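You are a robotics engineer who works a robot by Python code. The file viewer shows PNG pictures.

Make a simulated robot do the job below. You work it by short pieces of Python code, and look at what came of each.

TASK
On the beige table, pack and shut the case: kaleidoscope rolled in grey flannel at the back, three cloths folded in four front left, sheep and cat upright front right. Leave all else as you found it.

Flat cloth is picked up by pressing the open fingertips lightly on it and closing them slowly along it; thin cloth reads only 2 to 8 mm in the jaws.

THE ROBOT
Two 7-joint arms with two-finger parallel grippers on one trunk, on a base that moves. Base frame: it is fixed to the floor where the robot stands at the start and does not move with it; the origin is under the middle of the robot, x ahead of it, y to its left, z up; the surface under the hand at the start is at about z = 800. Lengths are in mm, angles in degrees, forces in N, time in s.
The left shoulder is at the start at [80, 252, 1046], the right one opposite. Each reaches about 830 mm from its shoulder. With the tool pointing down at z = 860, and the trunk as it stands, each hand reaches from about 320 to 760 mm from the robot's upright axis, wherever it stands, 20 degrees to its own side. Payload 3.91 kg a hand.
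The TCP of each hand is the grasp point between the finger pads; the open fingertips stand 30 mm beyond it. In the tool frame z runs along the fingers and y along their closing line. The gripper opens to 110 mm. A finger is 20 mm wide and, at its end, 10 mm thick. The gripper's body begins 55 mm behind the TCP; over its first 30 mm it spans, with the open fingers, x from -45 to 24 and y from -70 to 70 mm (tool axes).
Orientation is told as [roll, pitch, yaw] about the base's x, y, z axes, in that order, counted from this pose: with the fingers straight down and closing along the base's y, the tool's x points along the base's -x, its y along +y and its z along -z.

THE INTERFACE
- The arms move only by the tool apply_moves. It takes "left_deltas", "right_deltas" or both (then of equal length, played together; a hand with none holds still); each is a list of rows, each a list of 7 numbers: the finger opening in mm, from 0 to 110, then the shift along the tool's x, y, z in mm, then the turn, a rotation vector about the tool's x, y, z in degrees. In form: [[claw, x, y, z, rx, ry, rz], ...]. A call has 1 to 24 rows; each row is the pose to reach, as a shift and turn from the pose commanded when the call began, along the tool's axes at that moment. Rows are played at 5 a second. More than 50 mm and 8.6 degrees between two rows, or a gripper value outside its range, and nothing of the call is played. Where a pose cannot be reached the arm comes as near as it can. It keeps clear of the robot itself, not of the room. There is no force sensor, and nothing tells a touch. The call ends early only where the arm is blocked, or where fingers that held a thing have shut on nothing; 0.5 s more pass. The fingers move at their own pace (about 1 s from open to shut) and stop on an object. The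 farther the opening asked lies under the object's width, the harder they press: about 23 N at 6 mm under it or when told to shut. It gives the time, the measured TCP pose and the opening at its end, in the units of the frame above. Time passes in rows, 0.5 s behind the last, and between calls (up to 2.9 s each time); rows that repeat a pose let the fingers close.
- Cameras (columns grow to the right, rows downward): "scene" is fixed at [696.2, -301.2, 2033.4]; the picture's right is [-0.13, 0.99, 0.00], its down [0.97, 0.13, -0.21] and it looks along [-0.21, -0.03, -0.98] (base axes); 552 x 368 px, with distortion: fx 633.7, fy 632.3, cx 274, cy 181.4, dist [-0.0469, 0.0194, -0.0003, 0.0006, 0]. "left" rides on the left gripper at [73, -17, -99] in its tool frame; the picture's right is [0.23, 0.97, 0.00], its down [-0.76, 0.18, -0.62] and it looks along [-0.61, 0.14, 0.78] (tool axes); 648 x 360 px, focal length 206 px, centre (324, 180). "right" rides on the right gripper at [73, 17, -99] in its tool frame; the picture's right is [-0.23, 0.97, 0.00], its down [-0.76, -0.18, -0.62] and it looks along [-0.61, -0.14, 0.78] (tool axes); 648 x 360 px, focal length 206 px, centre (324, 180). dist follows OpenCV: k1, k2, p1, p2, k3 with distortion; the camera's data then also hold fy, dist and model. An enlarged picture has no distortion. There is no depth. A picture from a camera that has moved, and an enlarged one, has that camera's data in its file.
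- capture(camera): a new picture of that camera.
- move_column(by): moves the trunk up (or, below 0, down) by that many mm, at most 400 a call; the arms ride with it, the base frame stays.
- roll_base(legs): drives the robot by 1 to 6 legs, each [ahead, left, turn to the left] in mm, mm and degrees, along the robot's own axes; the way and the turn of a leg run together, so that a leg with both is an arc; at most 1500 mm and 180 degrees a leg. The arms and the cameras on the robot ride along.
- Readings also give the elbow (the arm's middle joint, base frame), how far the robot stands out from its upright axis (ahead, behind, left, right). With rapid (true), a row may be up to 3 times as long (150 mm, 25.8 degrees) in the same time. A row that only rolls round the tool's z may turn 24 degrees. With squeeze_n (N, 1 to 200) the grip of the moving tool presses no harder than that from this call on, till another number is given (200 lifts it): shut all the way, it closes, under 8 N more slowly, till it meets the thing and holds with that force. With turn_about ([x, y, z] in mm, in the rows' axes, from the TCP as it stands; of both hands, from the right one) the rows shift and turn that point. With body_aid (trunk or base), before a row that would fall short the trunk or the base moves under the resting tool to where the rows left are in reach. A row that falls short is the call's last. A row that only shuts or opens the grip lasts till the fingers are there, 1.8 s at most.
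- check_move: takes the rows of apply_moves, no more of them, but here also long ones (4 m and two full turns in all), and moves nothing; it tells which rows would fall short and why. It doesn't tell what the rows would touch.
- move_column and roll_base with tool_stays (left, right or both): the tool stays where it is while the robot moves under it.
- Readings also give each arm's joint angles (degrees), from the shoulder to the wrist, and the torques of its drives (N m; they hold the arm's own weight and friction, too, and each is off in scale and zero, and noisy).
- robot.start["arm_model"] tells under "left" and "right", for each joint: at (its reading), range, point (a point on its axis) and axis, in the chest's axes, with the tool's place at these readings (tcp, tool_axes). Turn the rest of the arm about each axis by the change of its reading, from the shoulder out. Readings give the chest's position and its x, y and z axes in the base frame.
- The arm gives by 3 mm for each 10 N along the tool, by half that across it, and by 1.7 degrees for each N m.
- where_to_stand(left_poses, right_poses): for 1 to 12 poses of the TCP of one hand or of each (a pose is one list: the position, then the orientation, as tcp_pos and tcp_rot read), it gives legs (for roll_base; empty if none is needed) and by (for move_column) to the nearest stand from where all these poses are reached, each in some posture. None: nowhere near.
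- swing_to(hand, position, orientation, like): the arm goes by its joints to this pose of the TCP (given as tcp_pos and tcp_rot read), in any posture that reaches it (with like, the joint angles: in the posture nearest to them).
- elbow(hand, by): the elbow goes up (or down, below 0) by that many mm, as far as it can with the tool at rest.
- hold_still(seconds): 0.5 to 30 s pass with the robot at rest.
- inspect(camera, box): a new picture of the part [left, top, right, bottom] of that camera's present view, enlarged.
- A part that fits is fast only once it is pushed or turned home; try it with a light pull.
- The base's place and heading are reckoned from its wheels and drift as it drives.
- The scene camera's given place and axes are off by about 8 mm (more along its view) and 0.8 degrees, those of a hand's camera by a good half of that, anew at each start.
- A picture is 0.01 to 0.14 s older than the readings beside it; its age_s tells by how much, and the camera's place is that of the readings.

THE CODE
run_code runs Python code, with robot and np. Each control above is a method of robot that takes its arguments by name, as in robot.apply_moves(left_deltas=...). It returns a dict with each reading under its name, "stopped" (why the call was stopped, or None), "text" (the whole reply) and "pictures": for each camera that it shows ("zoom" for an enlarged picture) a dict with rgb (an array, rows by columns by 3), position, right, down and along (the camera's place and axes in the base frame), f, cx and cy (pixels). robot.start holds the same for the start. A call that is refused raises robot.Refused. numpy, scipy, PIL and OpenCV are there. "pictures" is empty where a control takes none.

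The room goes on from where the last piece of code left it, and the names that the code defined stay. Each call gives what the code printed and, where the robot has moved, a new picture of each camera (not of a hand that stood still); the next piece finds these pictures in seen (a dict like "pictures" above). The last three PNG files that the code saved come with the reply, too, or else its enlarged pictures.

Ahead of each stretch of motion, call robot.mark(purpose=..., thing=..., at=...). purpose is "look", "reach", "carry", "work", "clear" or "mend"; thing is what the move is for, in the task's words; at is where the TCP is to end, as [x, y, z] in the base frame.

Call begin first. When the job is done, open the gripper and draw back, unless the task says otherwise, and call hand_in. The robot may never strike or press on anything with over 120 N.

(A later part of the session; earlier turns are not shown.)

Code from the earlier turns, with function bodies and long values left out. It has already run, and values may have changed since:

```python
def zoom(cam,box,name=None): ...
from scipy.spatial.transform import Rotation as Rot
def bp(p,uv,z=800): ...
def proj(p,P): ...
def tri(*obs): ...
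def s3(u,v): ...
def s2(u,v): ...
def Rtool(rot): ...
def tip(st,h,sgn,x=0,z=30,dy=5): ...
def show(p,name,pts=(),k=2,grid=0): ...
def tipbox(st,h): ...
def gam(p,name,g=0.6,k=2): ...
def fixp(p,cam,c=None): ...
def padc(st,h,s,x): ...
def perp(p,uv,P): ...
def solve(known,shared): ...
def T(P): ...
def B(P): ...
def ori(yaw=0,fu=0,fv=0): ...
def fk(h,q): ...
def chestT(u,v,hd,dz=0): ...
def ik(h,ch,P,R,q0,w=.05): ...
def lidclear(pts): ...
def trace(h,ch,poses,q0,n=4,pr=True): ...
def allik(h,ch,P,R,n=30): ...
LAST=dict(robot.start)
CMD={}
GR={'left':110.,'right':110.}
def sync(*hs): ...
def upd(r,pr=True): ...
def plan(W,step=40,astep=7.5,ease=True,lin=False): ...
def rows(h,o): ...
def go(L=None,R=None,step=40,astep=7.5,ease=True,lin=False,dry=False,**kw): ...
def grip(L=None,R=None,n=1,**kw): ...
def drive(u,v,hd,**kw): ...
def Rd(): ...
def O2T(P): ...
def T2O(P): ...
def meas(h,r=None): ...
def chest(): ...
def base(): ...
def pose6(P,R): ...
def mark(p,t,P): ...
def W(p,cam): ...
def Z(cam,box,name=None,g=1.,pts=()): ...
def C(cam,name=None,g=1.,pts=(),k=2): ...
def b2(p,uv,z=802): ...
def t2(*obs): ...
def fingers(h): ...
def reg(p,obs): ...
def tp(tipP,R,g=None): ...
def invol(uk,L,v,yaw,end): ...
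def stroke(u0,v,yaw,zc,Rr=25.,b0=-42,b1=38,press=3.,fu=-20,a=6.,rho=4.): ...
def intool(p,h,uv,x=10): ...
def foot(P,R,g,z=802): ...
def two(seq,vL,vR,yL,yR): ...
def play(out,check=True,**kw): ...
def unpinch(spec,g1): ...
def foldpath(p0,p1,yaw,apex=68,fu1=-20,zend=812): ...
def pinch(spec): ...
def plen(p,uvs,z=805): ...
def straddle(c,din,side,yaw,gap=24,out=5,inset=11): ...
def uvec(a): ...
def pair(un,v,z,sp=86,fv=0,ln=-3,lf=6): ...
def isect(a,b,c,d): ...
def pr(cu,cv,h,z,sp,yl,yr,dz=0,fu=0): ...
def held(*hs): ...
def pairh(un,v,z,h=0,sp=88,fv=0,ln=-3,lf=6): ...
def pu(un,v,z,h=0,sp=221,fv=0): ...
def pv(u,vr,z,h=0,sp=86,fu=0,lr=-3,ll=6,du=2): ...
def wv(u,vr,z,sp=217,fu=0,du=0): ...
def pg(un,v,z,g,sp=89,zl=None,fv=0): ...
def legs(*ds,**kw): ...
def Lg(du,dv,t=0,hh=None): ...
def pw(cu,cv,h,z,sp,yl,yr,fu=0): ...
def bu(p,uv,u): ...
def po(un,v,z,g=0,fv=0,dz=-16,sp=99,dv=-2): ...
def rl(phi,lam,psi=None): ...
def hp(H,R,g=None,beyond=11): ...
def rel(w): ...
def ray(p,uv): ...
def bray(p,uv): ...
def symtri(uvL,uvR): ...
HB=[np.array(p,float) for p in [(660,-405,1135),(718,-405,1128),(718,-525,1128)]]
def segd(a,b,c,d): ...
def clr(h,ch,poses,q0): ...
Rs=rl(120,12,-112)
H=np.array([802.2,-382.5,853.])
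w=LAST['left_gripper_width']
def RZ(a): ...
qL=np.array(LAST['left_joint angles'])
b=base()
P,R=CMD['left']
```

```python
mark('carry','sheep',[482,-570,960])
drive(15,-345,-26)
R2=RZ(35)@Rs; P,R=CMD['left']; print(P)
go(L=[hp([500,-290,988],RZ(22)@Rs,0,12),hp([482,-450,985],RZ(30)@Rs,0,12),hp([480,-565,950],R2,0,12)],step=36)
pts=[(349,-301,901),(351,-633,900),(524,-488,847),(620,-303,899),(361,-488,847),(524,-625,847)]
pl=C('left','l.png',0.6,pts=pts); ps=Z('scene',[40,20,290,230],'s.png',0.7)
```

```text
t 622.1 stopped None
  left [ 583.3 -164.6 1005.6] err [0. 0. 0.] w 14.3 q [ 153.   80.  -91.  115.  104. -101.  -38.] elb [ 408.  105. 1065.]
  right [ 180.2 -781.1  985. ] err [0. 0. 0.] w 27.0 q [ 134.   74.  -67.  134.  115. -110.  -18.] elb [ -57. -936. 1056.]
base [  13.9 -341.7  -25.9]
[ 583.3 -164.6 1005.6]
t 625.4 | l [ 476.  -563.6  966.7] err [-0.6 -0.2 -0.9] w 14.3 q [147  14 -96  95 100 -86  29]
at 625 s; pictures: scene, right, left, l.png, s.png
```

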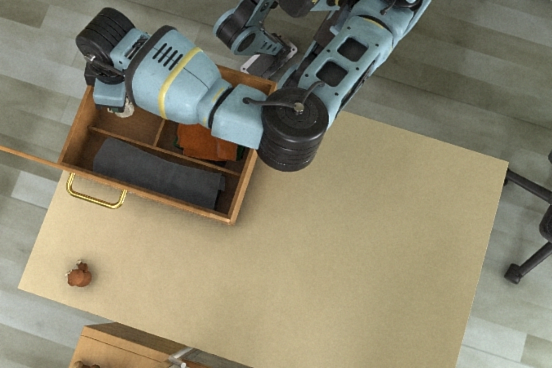

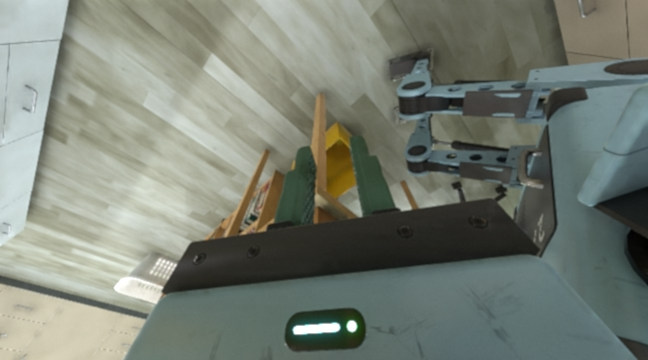

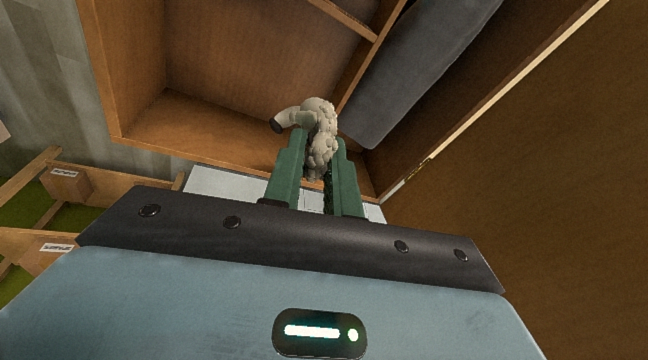

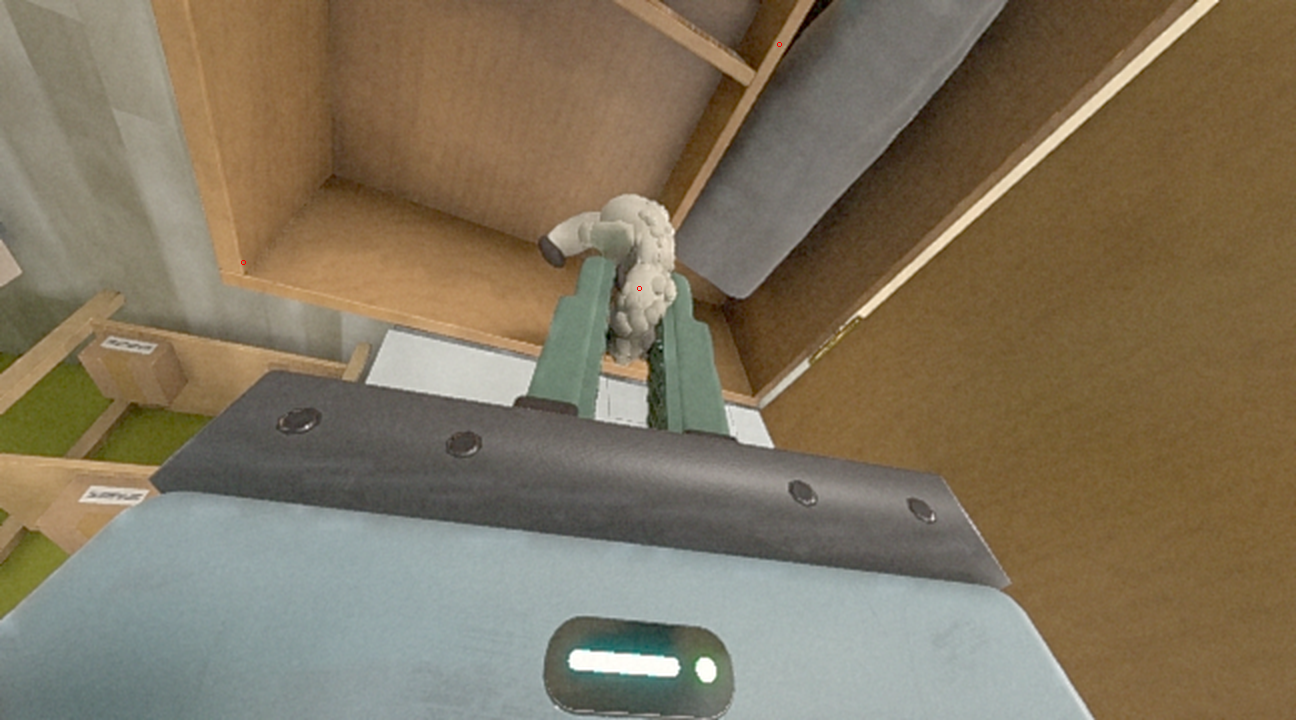

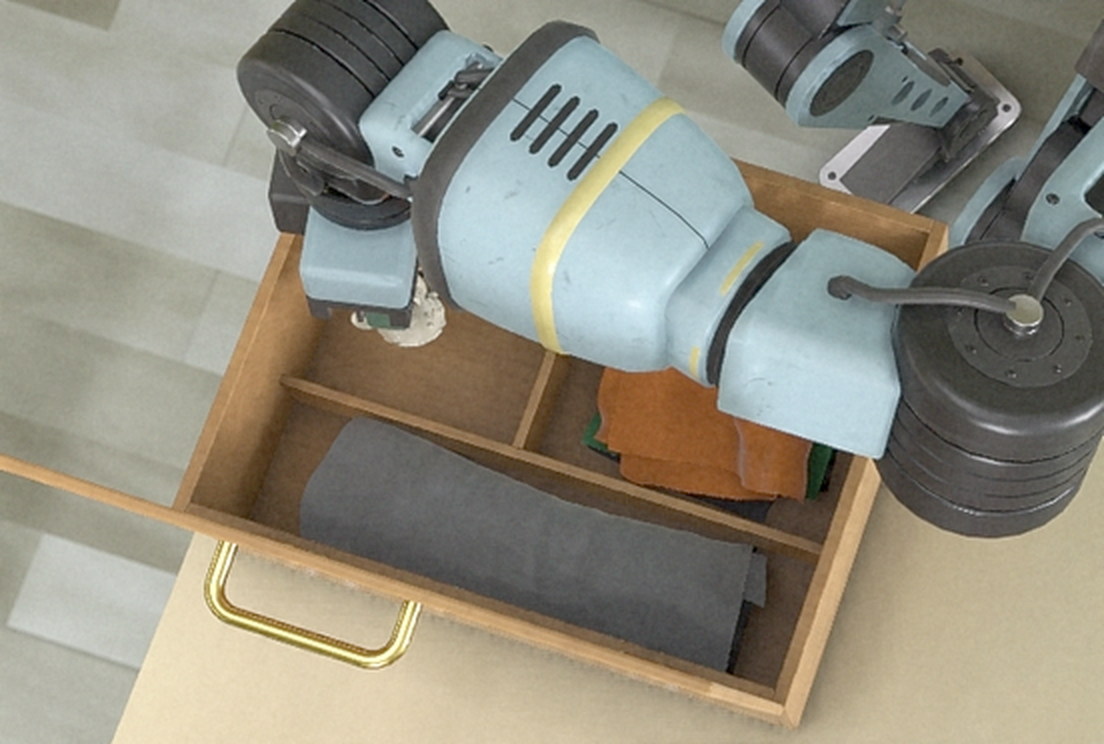

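```python
print('junction',b2(pl,(752,84),847),'rim in FR',b2(pl,(245,275),900),'floor FR',[b2(pl,(332,177),z) for z in (805,810,815)],'rim in BR',b2(pl,(755,397),900),'floor div',b2(pl,(657,205),810),b2(pl,(722,80),810))
# floor height: the floor corner lies straight under the rim's inner corner
r=b2(pl,(245,275),900); zz=np.arange(795,825.); print(zz[np.argmin([np.linalg.norm((b2(pl,(332,177),z)-r)[:2]) for z in zz])])
```

```text
junction [ 522.  -504.7  847. ] rim in FR [ 350.6 -639.6  900. ] floor FR [array([ 348.5, -644. ,  805. ]), array([ 350.3, -640.9,  810. ]), array([ 352. , -637.7,  815. ])] rim in BR [ 609.7 -642.5  900. ] floor div [ 522.  -586.3  810. ] [ 522.2 -512.8  810. ]
812.0
at 625 s; pictures: none, as the robot has not moved
```

```python
Hp=np.array([483,-568,862.5])
mark('carry','sheep',hp(Hp,R2,0,12)[0])
go(L=[hp(Hp+[0,0,35],R2,0,12),hp(Hp,R2,0,12)],step=20)
zl3=Z('left',[240,70,420,210],'l2.png',0.6)
mark('clear','sheep',hp(Hp+[0,0,100],R2,0,12)[0])
play({'left':[hp(Hp,R2,g,12) for g in (22,28,34,41,48,48)]})
go(L=[hp(Hp-45*R2[:,2],R2,48,12),hp(Hp+[-8,30,105],R2,48,12)],step=24)
zl3=Z('left',[220,30,440,200],'l.png',0.6)
```

```text
t 627.2 | l [ 479.3 -565.6  880.3] err [-0.3  0.8  0.2] w 14.3 q [ 142   13 -103   98   93  -78   33]
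t 629.8 | l [ 479.5 -565.9  879.8] err [-0.1  0.5 -0.3] w 47.8 q [ 142   13 -103   98   93  -78   33]
t 631.5 | l [ 471.4 -536.8  985. ] err [-0.2 -0.4 -0.1] w 47.8 q [150  18 -95 100 103 -87  30]
at 631 s; pictures: scene, left, l2.png, l.png
```

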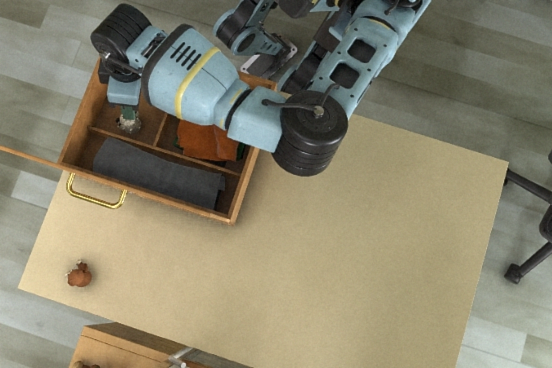

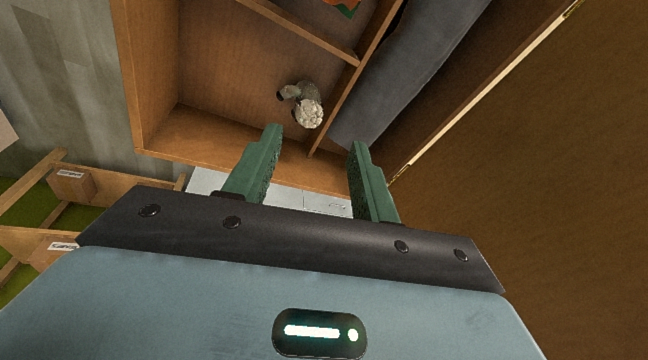

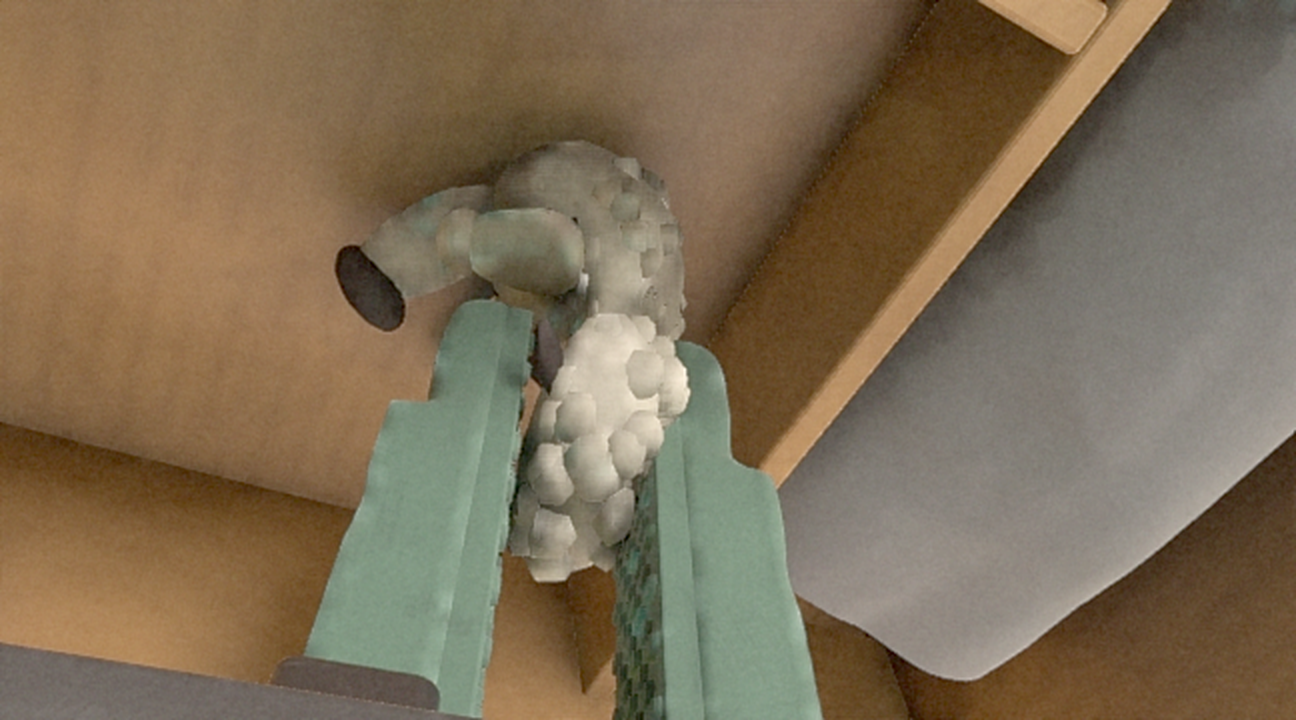

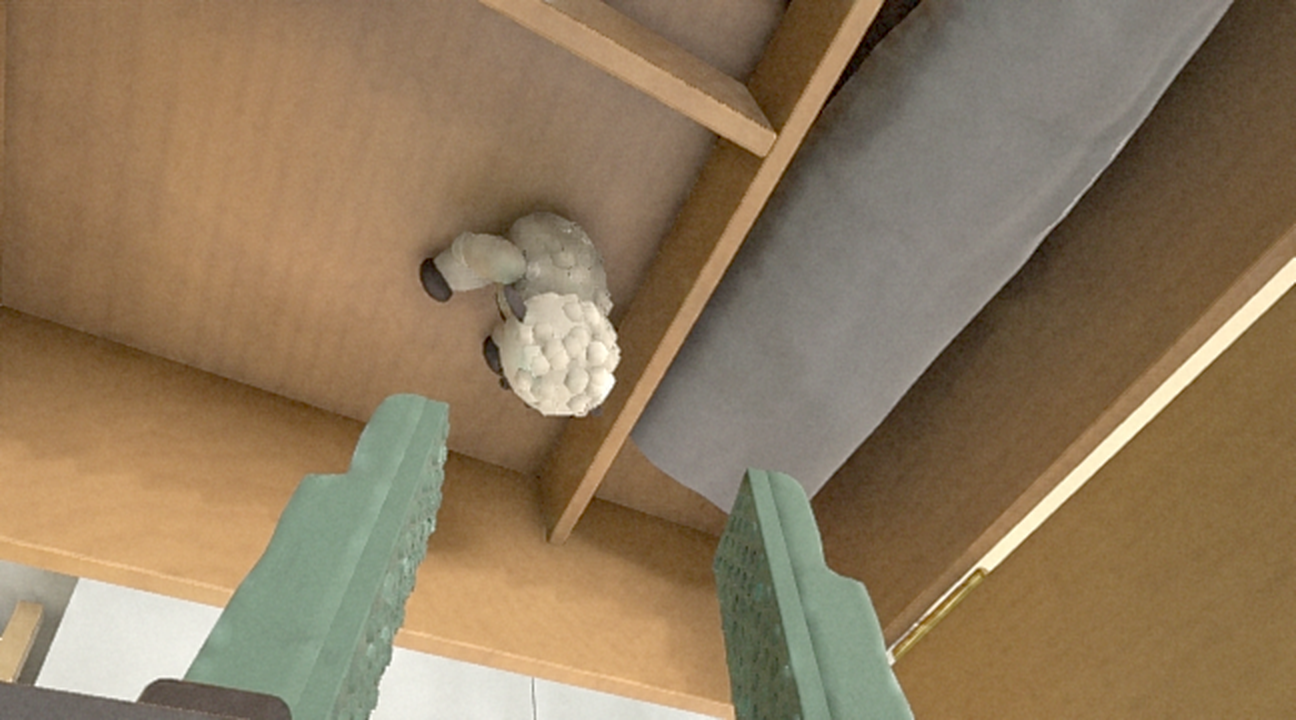

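```python
Hc=np.array([811,-540,857.]); q0=np.array([150,70,-95,105,104,-95,-40.])
for st in [(100,-236,-50),(100,-236,-60),(100,-200,-60),(100,-170,-60),(100,-200,-70),(100,-140,-70),(100,-260,-45)]:
    ch=chestT(*st); out=[]
    for phi,lam in [(70,25),(70,30),(80,30),(70,36),(80,36)]:
        R=rl(phi,lam,phi-180); q=trace('left',ch,[hp([780,-250,950],R)[:2],hp(Hc,R)[:2]],q0,n=8,pr=False); q,e,pts=ik('left',ch,*hp(Hc,R)[:2],q)
        out.append('%d/%d e%.0f lid%.0f hd%.0f j4 %.0f'%(phi,lam,e,lidclear(pts),min(segd(a,b,HB[0],HB[1]) for a,b in zip(pts[1:-1],pts[2:])),q[3]))
    print(st,' | '.join(out),np.round(q),np.round(pts[3]))
```

```text
(100, -236, -50) 70/25 e0 lid84 hd113 j4 57 | 70/30 e0 lid96 hd126 j4 59 | 80/30 e0 lid103 hd121 j4 66 | 70/36 e0 lid109 hd142 j4 60 | 80/36 e0 lid116 hd136 j4 68 [ 129.   52. -103.   68.  120.  -54.  -43.] [ 679. -153. 1060.]
(100, -236, -60) 70/25 e0 lid102 hd118 j4 71 | 70/30 e0 lid111 hd130 j4 72 | 80/30 e0 lid115 hd124 j4 78 | 70/36 e0 lid121 hd145 j4 73 | 80/36 e0 lid124 hd137 j4 80 [ 136.   70. -111.   80.  119.  -52.  -41.] [ 692. -147. 1066.]
(100, -200, -60) 70/25 e0 lid99 hd118 j4 64 | 70/30 e0 lid110 hd130 j4 65 | 80/30 e0 lid115 hd124 j4 72 | 70/36 e0 lid121 hd145 j4 67 | 80/36 e0 lid125 hd138 j4 74 [ 133.   64. -108.   74.  119.  -52.  -41.] [ 693. -146. 1065.]
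(100, -170, -60) 70/25 e0 lid94 hd116 j4 57 | 70/30 e0 lid106 hd129 j4 59 | 80/30 e0 lid113 hd124 j4 66 | 70/36 e0 lid119 hd145 j4 60 | 80/36 e0 lid125 hd138 j4 68 [ 131.   59. -106.   68.  120.  -53.  -41.] [ 692. -147. 1063.]
(100, -200, -70) 70/25 e0 lid108 hd121 j4 75 | 70/30 e0 lid117 hd132 j4 75 | 80/30 e0 lid120 hd126 j4 81 | 70/36 e0 lid126 hd147 j4 76 | 80/36 e0 lid128 hd140 j4 83 [ 145.   82. -118.   83.  115.  -54.  -39.] [ 696. -144. 1058.]
(100, -140, -70) 70/25 e0 lid103 hd119 j4 63 | 70/30 e0 lid114 hd131 j4 64 | 80/30 e0 lid119 hd125 j4 71 | 70/36 e0 lid126 hd146 j4 66 | 80/36 e0 lid129 hd139 j4 73 [ 137.   72. -113.   73.  119.  -52.  -39.] [ 699. -144. 1065.]
(100, -260, -45) 70/25 e0 lid75 hd111 j4 54 | 70/30 e0 lid86 hd124 j4 56 | 80/30 e0 lid95 hd119 j4 63 | 70/36 e0 lid99 hd140 j4 57 | 80/36 e0 lid109 hd135 j4 66 [ 127.   47. -101.   66.  121.  -56.  -45.] [ 670. -159. 1058.]
at 631 s; pictures: none, as the robot has not moved
```

```python
Rc=rl(80,33,-100)
mark('reach','cat',[715,-200,990])
b=base(); th=-58-b[2]
tgt=np.array([715,-215,975.]); p0=RZ(-th)@(tgt-[98,-200,0])+[b[0],b[1],0]; print(p0)
go(L=[hp([480,-380,975],rl(140,18,-74),48),hp([500,-200,978],rl(122,28,-70),48),hp(p0,RZ(-th)@Rc,48)],step=42)
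drive(98,-200,-58)
pl=C('left','l.png',0.7,pts=[(620,-301,801),tuple(Hc)])
```

```text
[543.8 -25.7 975. ]
t 634.7 | l [539.4 -15.7 990.6] err [-0.5  0.5 -0.3] w 47.8 q [149 112 -82 114 114 -95 -34]
t 637.1 stopped None
  left [ 714.6 -204.7  989.9] err [0. 0. 0.] w 47.8 q [149. 113. -82. 114. 114. -95. -34.] elb [574. 108. 987.]
  right [   3.7 -661.9  984.9] err [0. 0. 0.] w 27.0 q [ 134.   74.  -67.  134.  115. -110.  -18.] elb [-281. -667. 1056.]
base [  92.6 -200.5  -58. ]
at 637 s; pictures: scene, right, left, l.png
```

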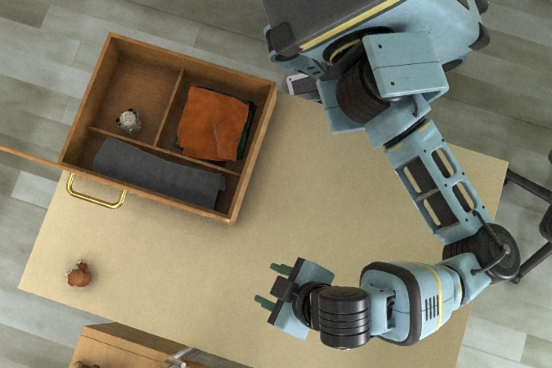

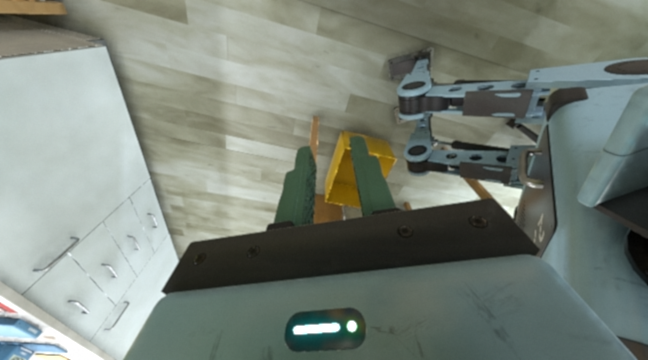

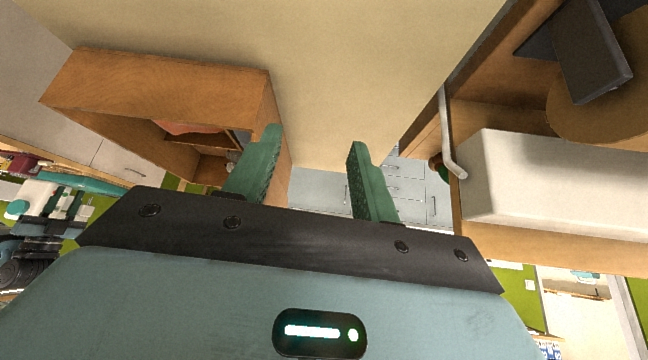

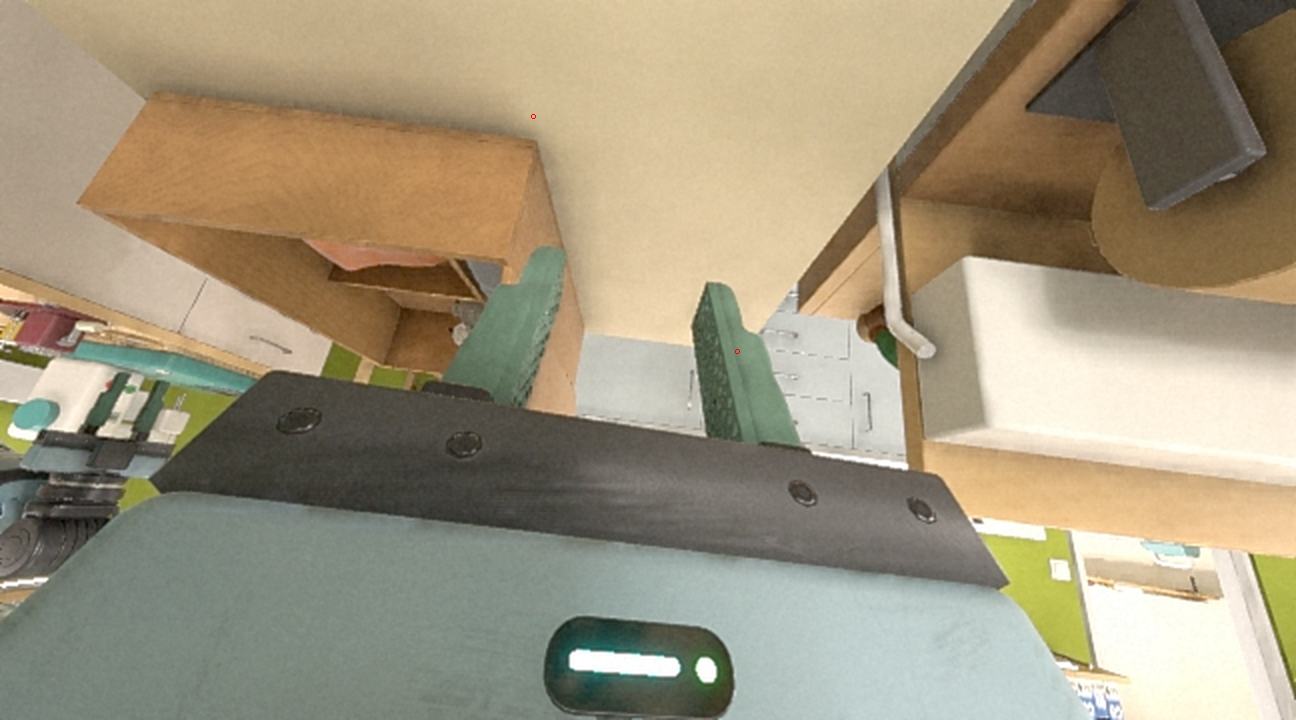

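```python
c1=b2(pl,(157,92),801);c2=b2(pl,(536,140),801); print(c1,c2,t2((pl,(78,204)),(pl,(78,204))) if False else '')
Hc=np.array([805,-560,857.])
qL=np.array(LAST['left_joint angles'])
seq=[hp([765,-330,950],Rc,48),hp([785,-450,925],Rc,48),hp(Hc-62*Rc[:,2],Rc,48),hp(Hc,Rc,48)]
clr('left',chest(),[s[:2] for s in seq],qL)
mark('reach','cat',hp(Hc,Rc)[0])
go(L=seq[:2],step=32)
pl2=C('left','l.png',0.7,pts=[tuple(Hc)]); zl2=Z('left',[260,90,400,200],'l2.png',0.7); print(O2T(LAST['left_elbow']))
```

```text
[ 338.2 -314.8  801. ] [ 616.5 -320.7  801. ] 
   [ 767. -320.  966.] err 0 [144.  95. -91. 102. 110. -81. -33.] elb [ 638.   34. 1026.] lid 136 handle 176
   [ 787. -440.  941.] err 0 [139.  76. -95.  89. 110. -70. -31.] elb [ 677.  -62. 1050.] lid 129 handle 111
   [ 813. -517.  925.] err 0 [135.  62. -95.  72. 112. -68. -35.] elb [ 686. -144. 1055.] lid 120 handle 111
   [ 807. -550.  873.] err 0 [129.  58. -96.  68. 112. -61. -37.] elb [ 685. -173. 1038.] lid 106 handle 126
t 639.3 | l [ 786.2 -440.2  941.5] err [-0.6 -0.4  0.6] w 47.8 q [138  76 -94  89 109 -70 -30]
[ 676.4  -61.2 1049. ]
at 639 s; pictures: scene, left, l.png, l2.png
```

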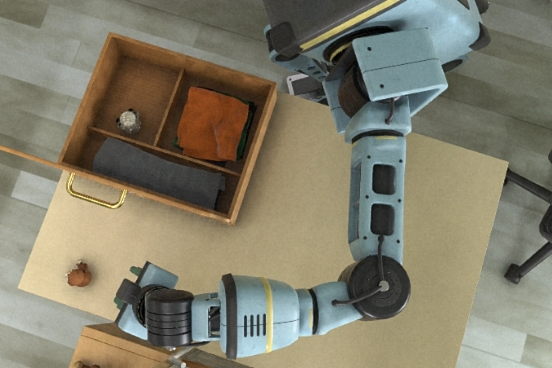

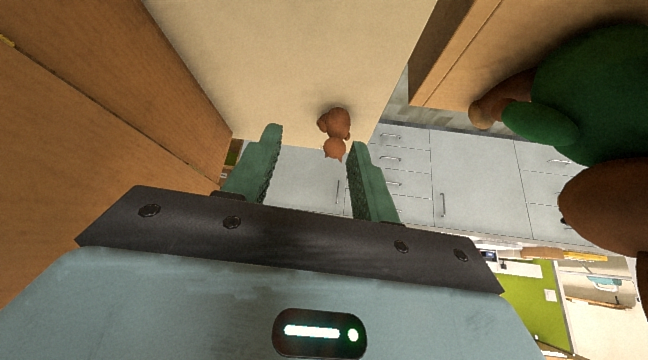

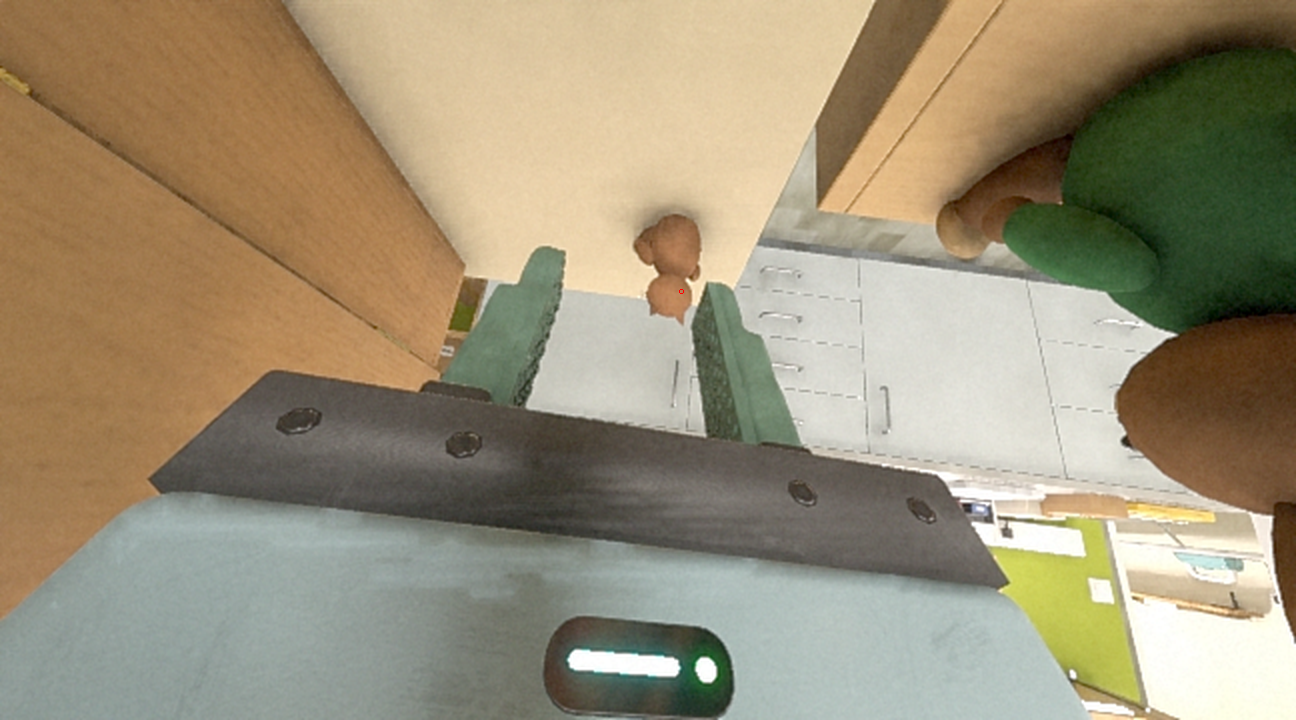

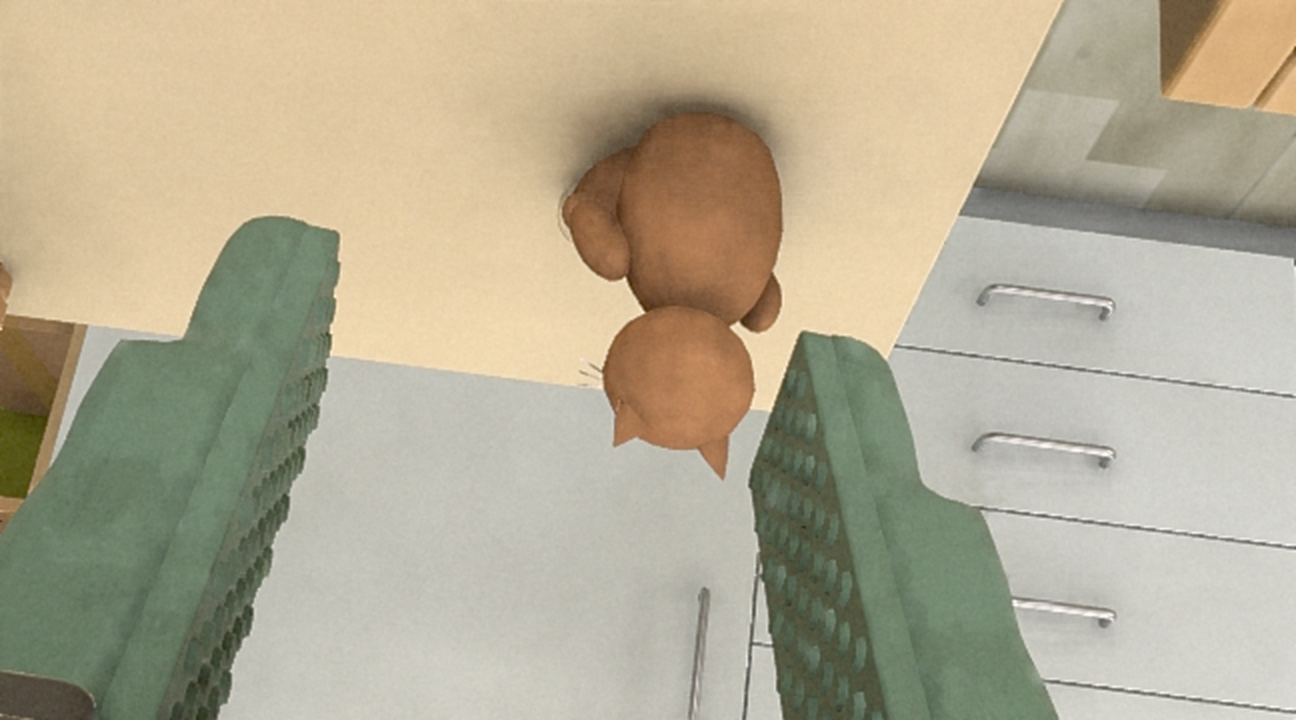

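```python
for z in (850,855,860): 
    p=b2(zl2,(679,378),z); print(p,np.linalg.norm(p-zl2['position'])*75/zl2['f'])
Hc=np.array([797,-565,857.])
go(L=[hp(Hc-52*Rc[:,2],Rc,50)],step=28)
zl3=Z('left',[260,70,400,200],'l2.png',0.7,pts=[tuple(Hc)]); print(O2T(LAST['left_elbow']))
```

```text
[ 798.  -580.1  850. ] 31.952923232250367
[ 797.9 -570.8  855. ] 30.77687001316867
[ 797.9 -561.4  860. ] 29.60081679408697
t 640.8 | l [ 803.5 -526.8  916.6] err [-0.3  0.1  0.1] w 51.0 q [133  62 -94  73 110 -66 -33]
[ 685.4 -148.1 1051. ]
at 641 s; pictures: scene, left, l2.png
```

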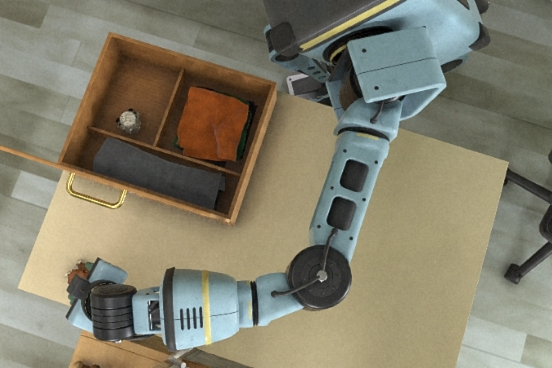

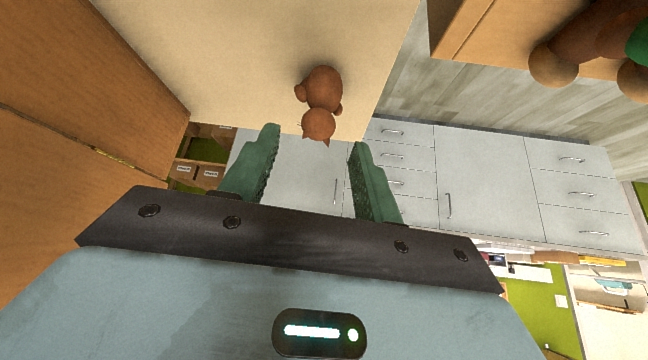

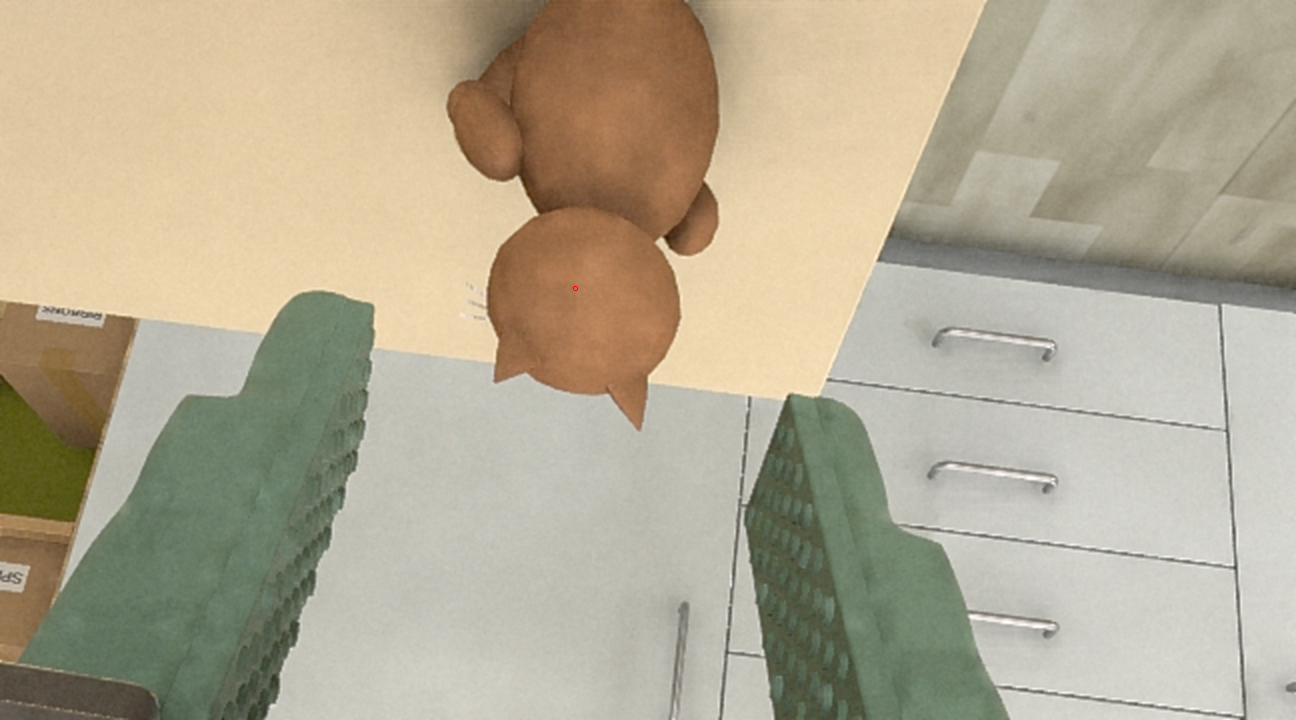

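```python
print(t2((zl2,(679,378)),(zl3,(584,301))))
print(base(), CMD, GR)
import inspect as _i
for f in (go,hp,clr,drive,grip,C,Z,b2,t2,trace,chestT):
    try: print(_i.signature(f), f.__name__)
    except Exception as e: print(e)
zl4=C('left','l.png',1.0)
zs=C('scene','s.png',1.0)
```

```text
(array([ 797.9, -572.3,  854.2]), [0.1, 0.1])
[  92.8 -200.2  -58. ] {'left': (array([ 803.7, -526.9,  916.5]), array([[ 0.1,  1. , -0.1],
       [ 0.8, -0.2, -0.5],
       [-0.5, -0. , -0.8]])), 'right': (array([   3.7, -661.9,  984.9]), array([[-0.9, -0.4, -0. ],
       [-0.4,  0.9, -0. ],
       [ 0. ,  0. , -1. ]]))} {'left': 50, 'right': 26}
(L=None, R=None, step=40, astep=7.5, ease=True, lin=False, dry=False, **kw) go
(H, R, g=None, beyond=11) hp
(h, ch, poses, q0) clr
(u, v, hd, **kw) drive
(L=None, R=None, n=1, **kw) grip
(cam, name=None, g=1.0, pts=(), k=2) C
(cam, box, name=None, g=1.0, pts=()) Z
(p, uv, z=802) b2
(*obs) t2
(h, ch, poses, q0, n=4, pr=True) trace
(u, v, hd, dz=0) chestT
at 641 s; pictures: l.png, s.png
```

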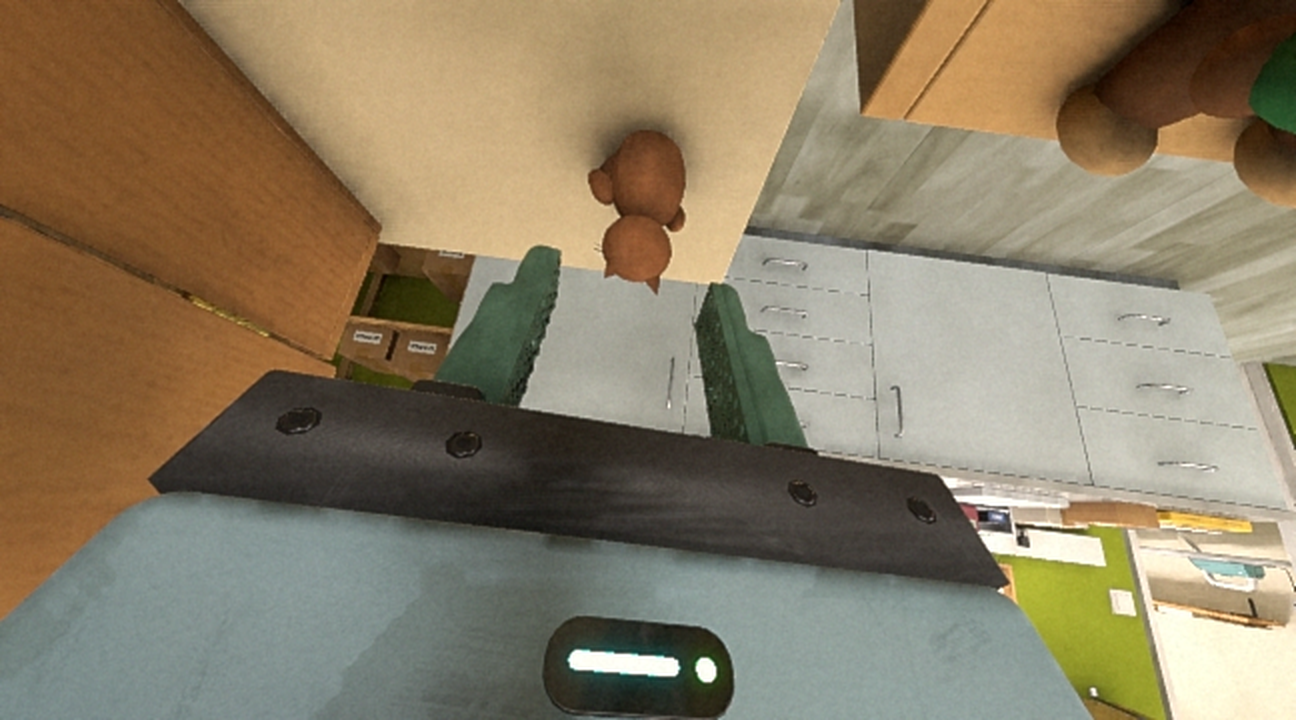

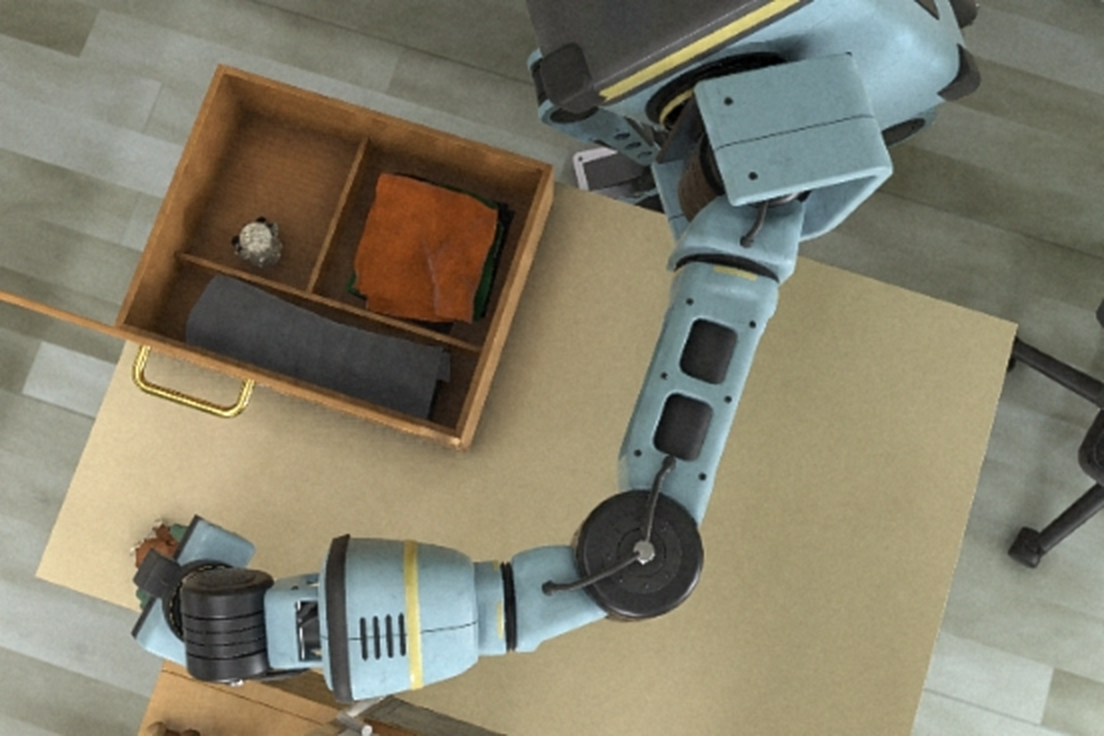

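```python
Hc=np.array([798,-572,854.5])
mark('reach','cat',hp(Hc,Rc,50,11)[0])
r=go(L=[hp(Hc,Rc,50,11)])
zl5=C('left','l.png',1.0,pts=[Hc])
print(meas('left') if callable(meas) else meas)
```

```text
t 641.7 | l [ 800.2 -562.2  871.2] err [ 0.4 -0.4  0.8] w 51.0 q [129  56 -97  68 112 -60 -35]
(array([ 800.2, -562.2,  871.2]), array([[ 0.1,  1. , -0.1],
       [ 0.8, -0.2, -0.5],
       [-0.5, -0. , -0.8]]))
at 642 s; pictures: scene, left, l.png
```

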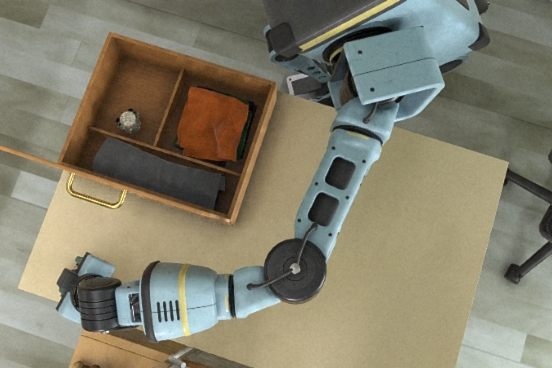

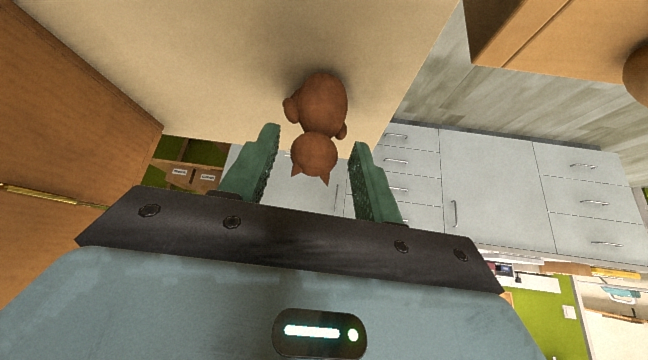

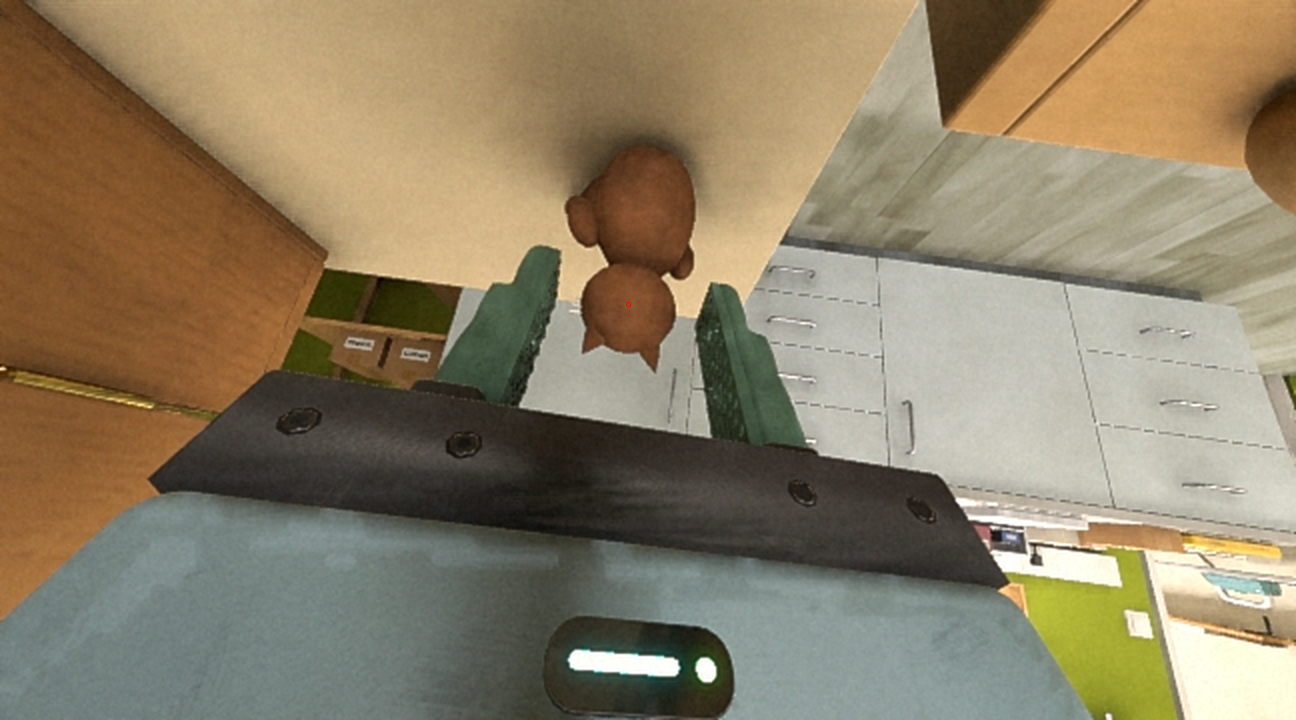

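```python
H3,e=t2((zl2,(679,378)),(zl3,(584,301)),(zl5,(628,308)))
print(H3,e, t2((zl4,(636,248)),(zl5,(628,308))))
P,R=meas('left'); print('tool coords',R.T@(H3-P))
# size check
cam=P+R@np.array([73,-17,-99]); d=np.linalg.norm(H3-cam); print(d, 93/412*d)
```

```text
[ 798.3 -568.3  857. ] [0.7, 0.1, 0.7] (array([ 798.8, -562.3,  860.6]), [0.4, 0.4])
tool coords [ 2.4 -0.8 15.4]
135.40886993698894 30.565594427524204
at 642 s; pictures: none, as the robot has not moved
```

```python
r=grip(L=0)
zl6=C('left','l.png',1.0,pts=[H3])
```

```text
t 644.0 | l [ 800.1 -562.1  870. ] err [ 0.3 -0.3 -0.4] w 14.0 q [129  56 -97  68 112 -60 -35]
at 644 s; pictures: scene, left, l.png
```

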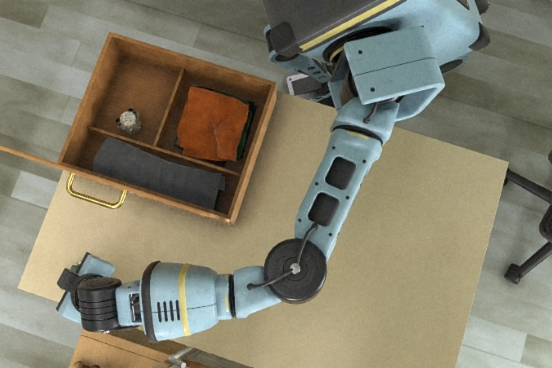

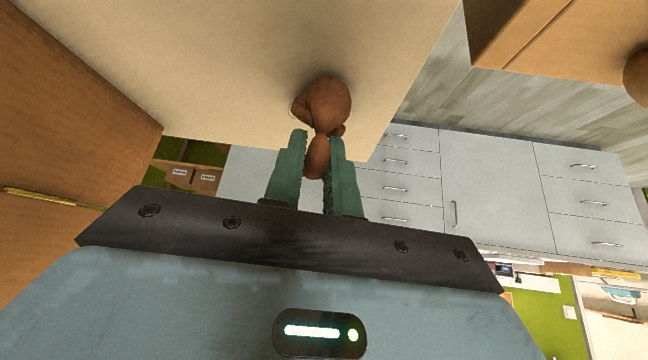

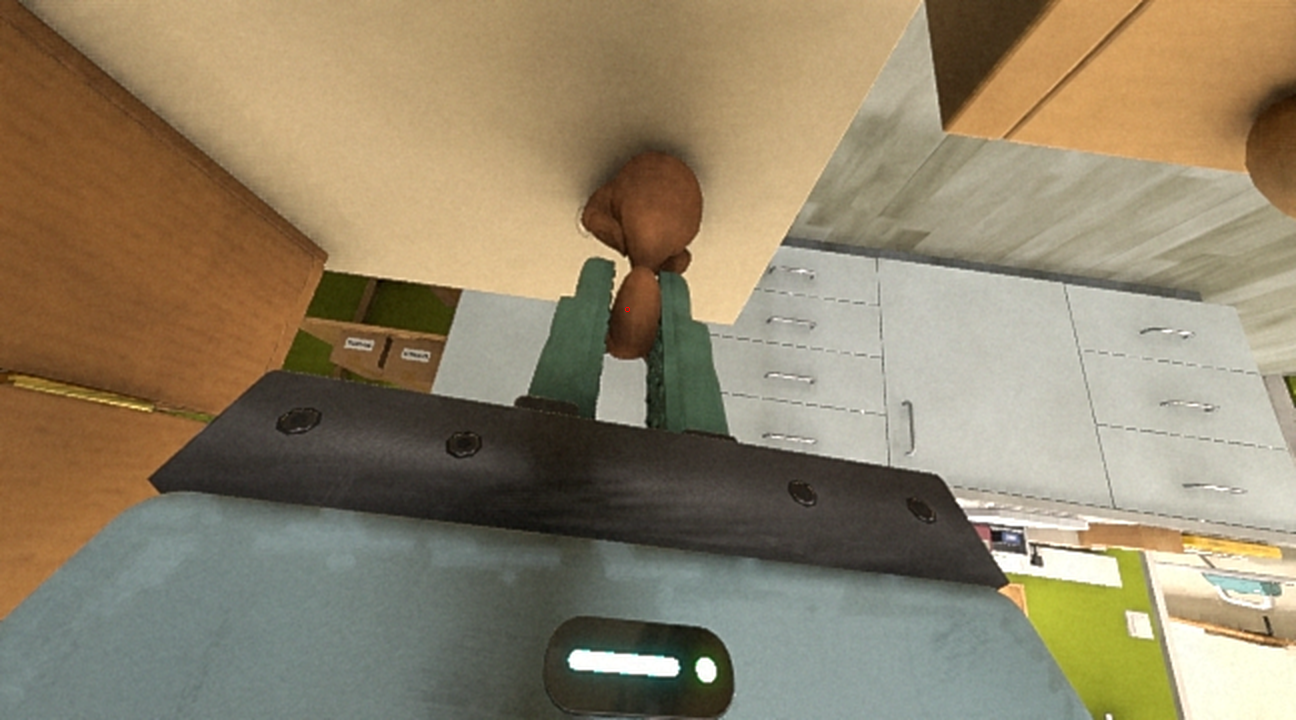

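```python
Pc0=CMD['left'][0].copy()
path=[hp(Hc-40*Rc[:,2]+np.array([0,0,8]),Rc,0),hp([785,-450,925],Rc,0),hp([765,-330,950],Rc,0),hp([715,-215,985],Rc,0)]
print([p[0] for p in path])
q0=np.array([129,56,-97,68,112,-60,-35.])
try:
    clr('left',chest(),[(Pc0,Rc)]+[(p[0],p[1]) for p in path],q0)
except Exception as e: print('E',repr(e))
print(go(L=path,dry=True))
```

```text
[array([ 803.6, -540.4,  912. ]), array([ 786.8, -439.8,  940.9]), array([ 766.8, -319.8,  965.9]), array([ 716.8, -204.8, 1000.9])]
   [ 800. -562.  870.] err 0 [129.  56. -97.  68. 112. -60. -35.] elb [ 684. -182. 1038.] lid 98 handle 121
   [ 804. -540.  912.] err 0 [134.  59. -96.  71. 112. -65. -34.] elb [ 685. -162. 1053.] lid 109 handle 104
   [ 787. -440.  941.] err 0 [139.  76. -95.  89. 110. -70. -31.] elb [ 677.  -62. 1050.] lid 129 handle 111
   [ 767. -320.  966.] err 0 [144.  95. -91. 102. 110. -81. -33.] elb [ 638.   34. 1025.] lid 136 handle 176
   [ 717. -205. 1001.] err 0 [149. 111. -81. 112. 115. -96. -33.] elb [579. 103. 991.] lid 178 handle 273
12 rows; every row is in reach
{'left': [(array([ 802.1, -555. ,  890. ]), array([[ 0.1,  1. , -0.1],
       [ 0.8, -0.2, -0.5],
       [-0.5, -0. , -0.8]]), 0), (array([ 803.4, -534.8,  915.6]), array([[ 0.1,  1. , -0.1],
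       [ 0.8, -0.2, -0.5],
       [-0.5, -0. , -0.8]]), 0), (array([ 798.7, -502.4,  927.5]), array([[ 0.1,  1. , -0.1],
       [ 0.8, -0.2, -0.5],
       [-0.5, -0. , -0.8]]), 0), (array([ 791.1, -463.5,  935.8]), array([[ 0.1,  1. , -0.1],
       [ 0.8, -0.2, -0.5],
       [-0.5, -0. , -0.8]]), 0), (array([ 784.7, -426.6,  944. ]), array([[ 0.1,  1. , -0.1],
       [ 0.8, -0.2, -0.5],
       [-0.5, -0. , -0.8]]), 0), (array([ 779.4, -390.4,  951.4]), array([[ 0.1,  1. , -0.1],
       [ 0.8, -0.2, -0.5],
       [-0.5, -0. , -0.8]]), 0), (array([ 773.9, -354.3,  958.3]), array([[ 0.1,  1. , -0.1],
       [ 0.8, -0.2, -0.5],
       [-0.5, -0. , -0.8]]), 0), (array([ 766.7, -319.2,  966.1]), array([[ 0.1,  1. , -0.1],
       [ 0.8, -0.2, -0.5],
       [-0.5, -0. , -0.8]]), 0), (array([ 756.2, -285.5,  975. ]), array([[ 0.1,  1. , -0.1],
       [ 0.8, -0.2, -0.5],
       [-0.5, -0. , -0.8]]), 0), (array([ 742.4, -252.5,  984.8]), array([[ 0.1,  1. , -0.1],
       [ 0.8, -0.2, -0.5],
       [-0.5, -0. , -0.8]]), 0), (array([ 725.8, -220.5,  995.4]), array([[ 0.1,  1. , -0.1],
       [ 0.8, -0.2, -0.5],
       [-0.5, -0. , -0.8]]), 0), (array([ 716.8, -204.8, 1000.9]), array([[ 0.1,  1. , -0.1],
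       [ 0.8, -0.2, -0.5],
       [-0.5, -0. , -0.8]]), 0)]}
at 644 s; pictures: scene
```

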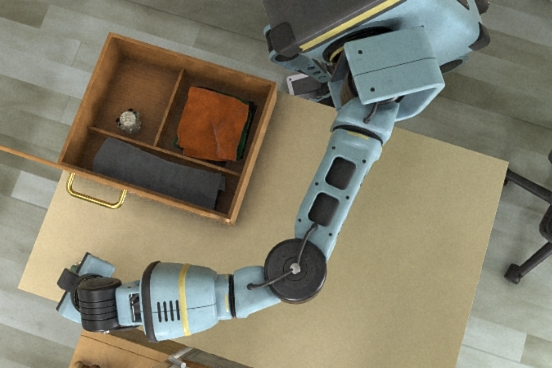

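```python
mark('carry','cat',[415,-555,880])
r=go(L=path,step=35)
zl7=C('left','l.png',1.0)
```

```text
t 647.1 | l [ 716.2 -204.9 1001.2] err [-0.6 -0.1  0.3] w 12.7 q [146 112 -79 113 115 -95 -33]
at 647 s; pictures: scene, left, l.png
```

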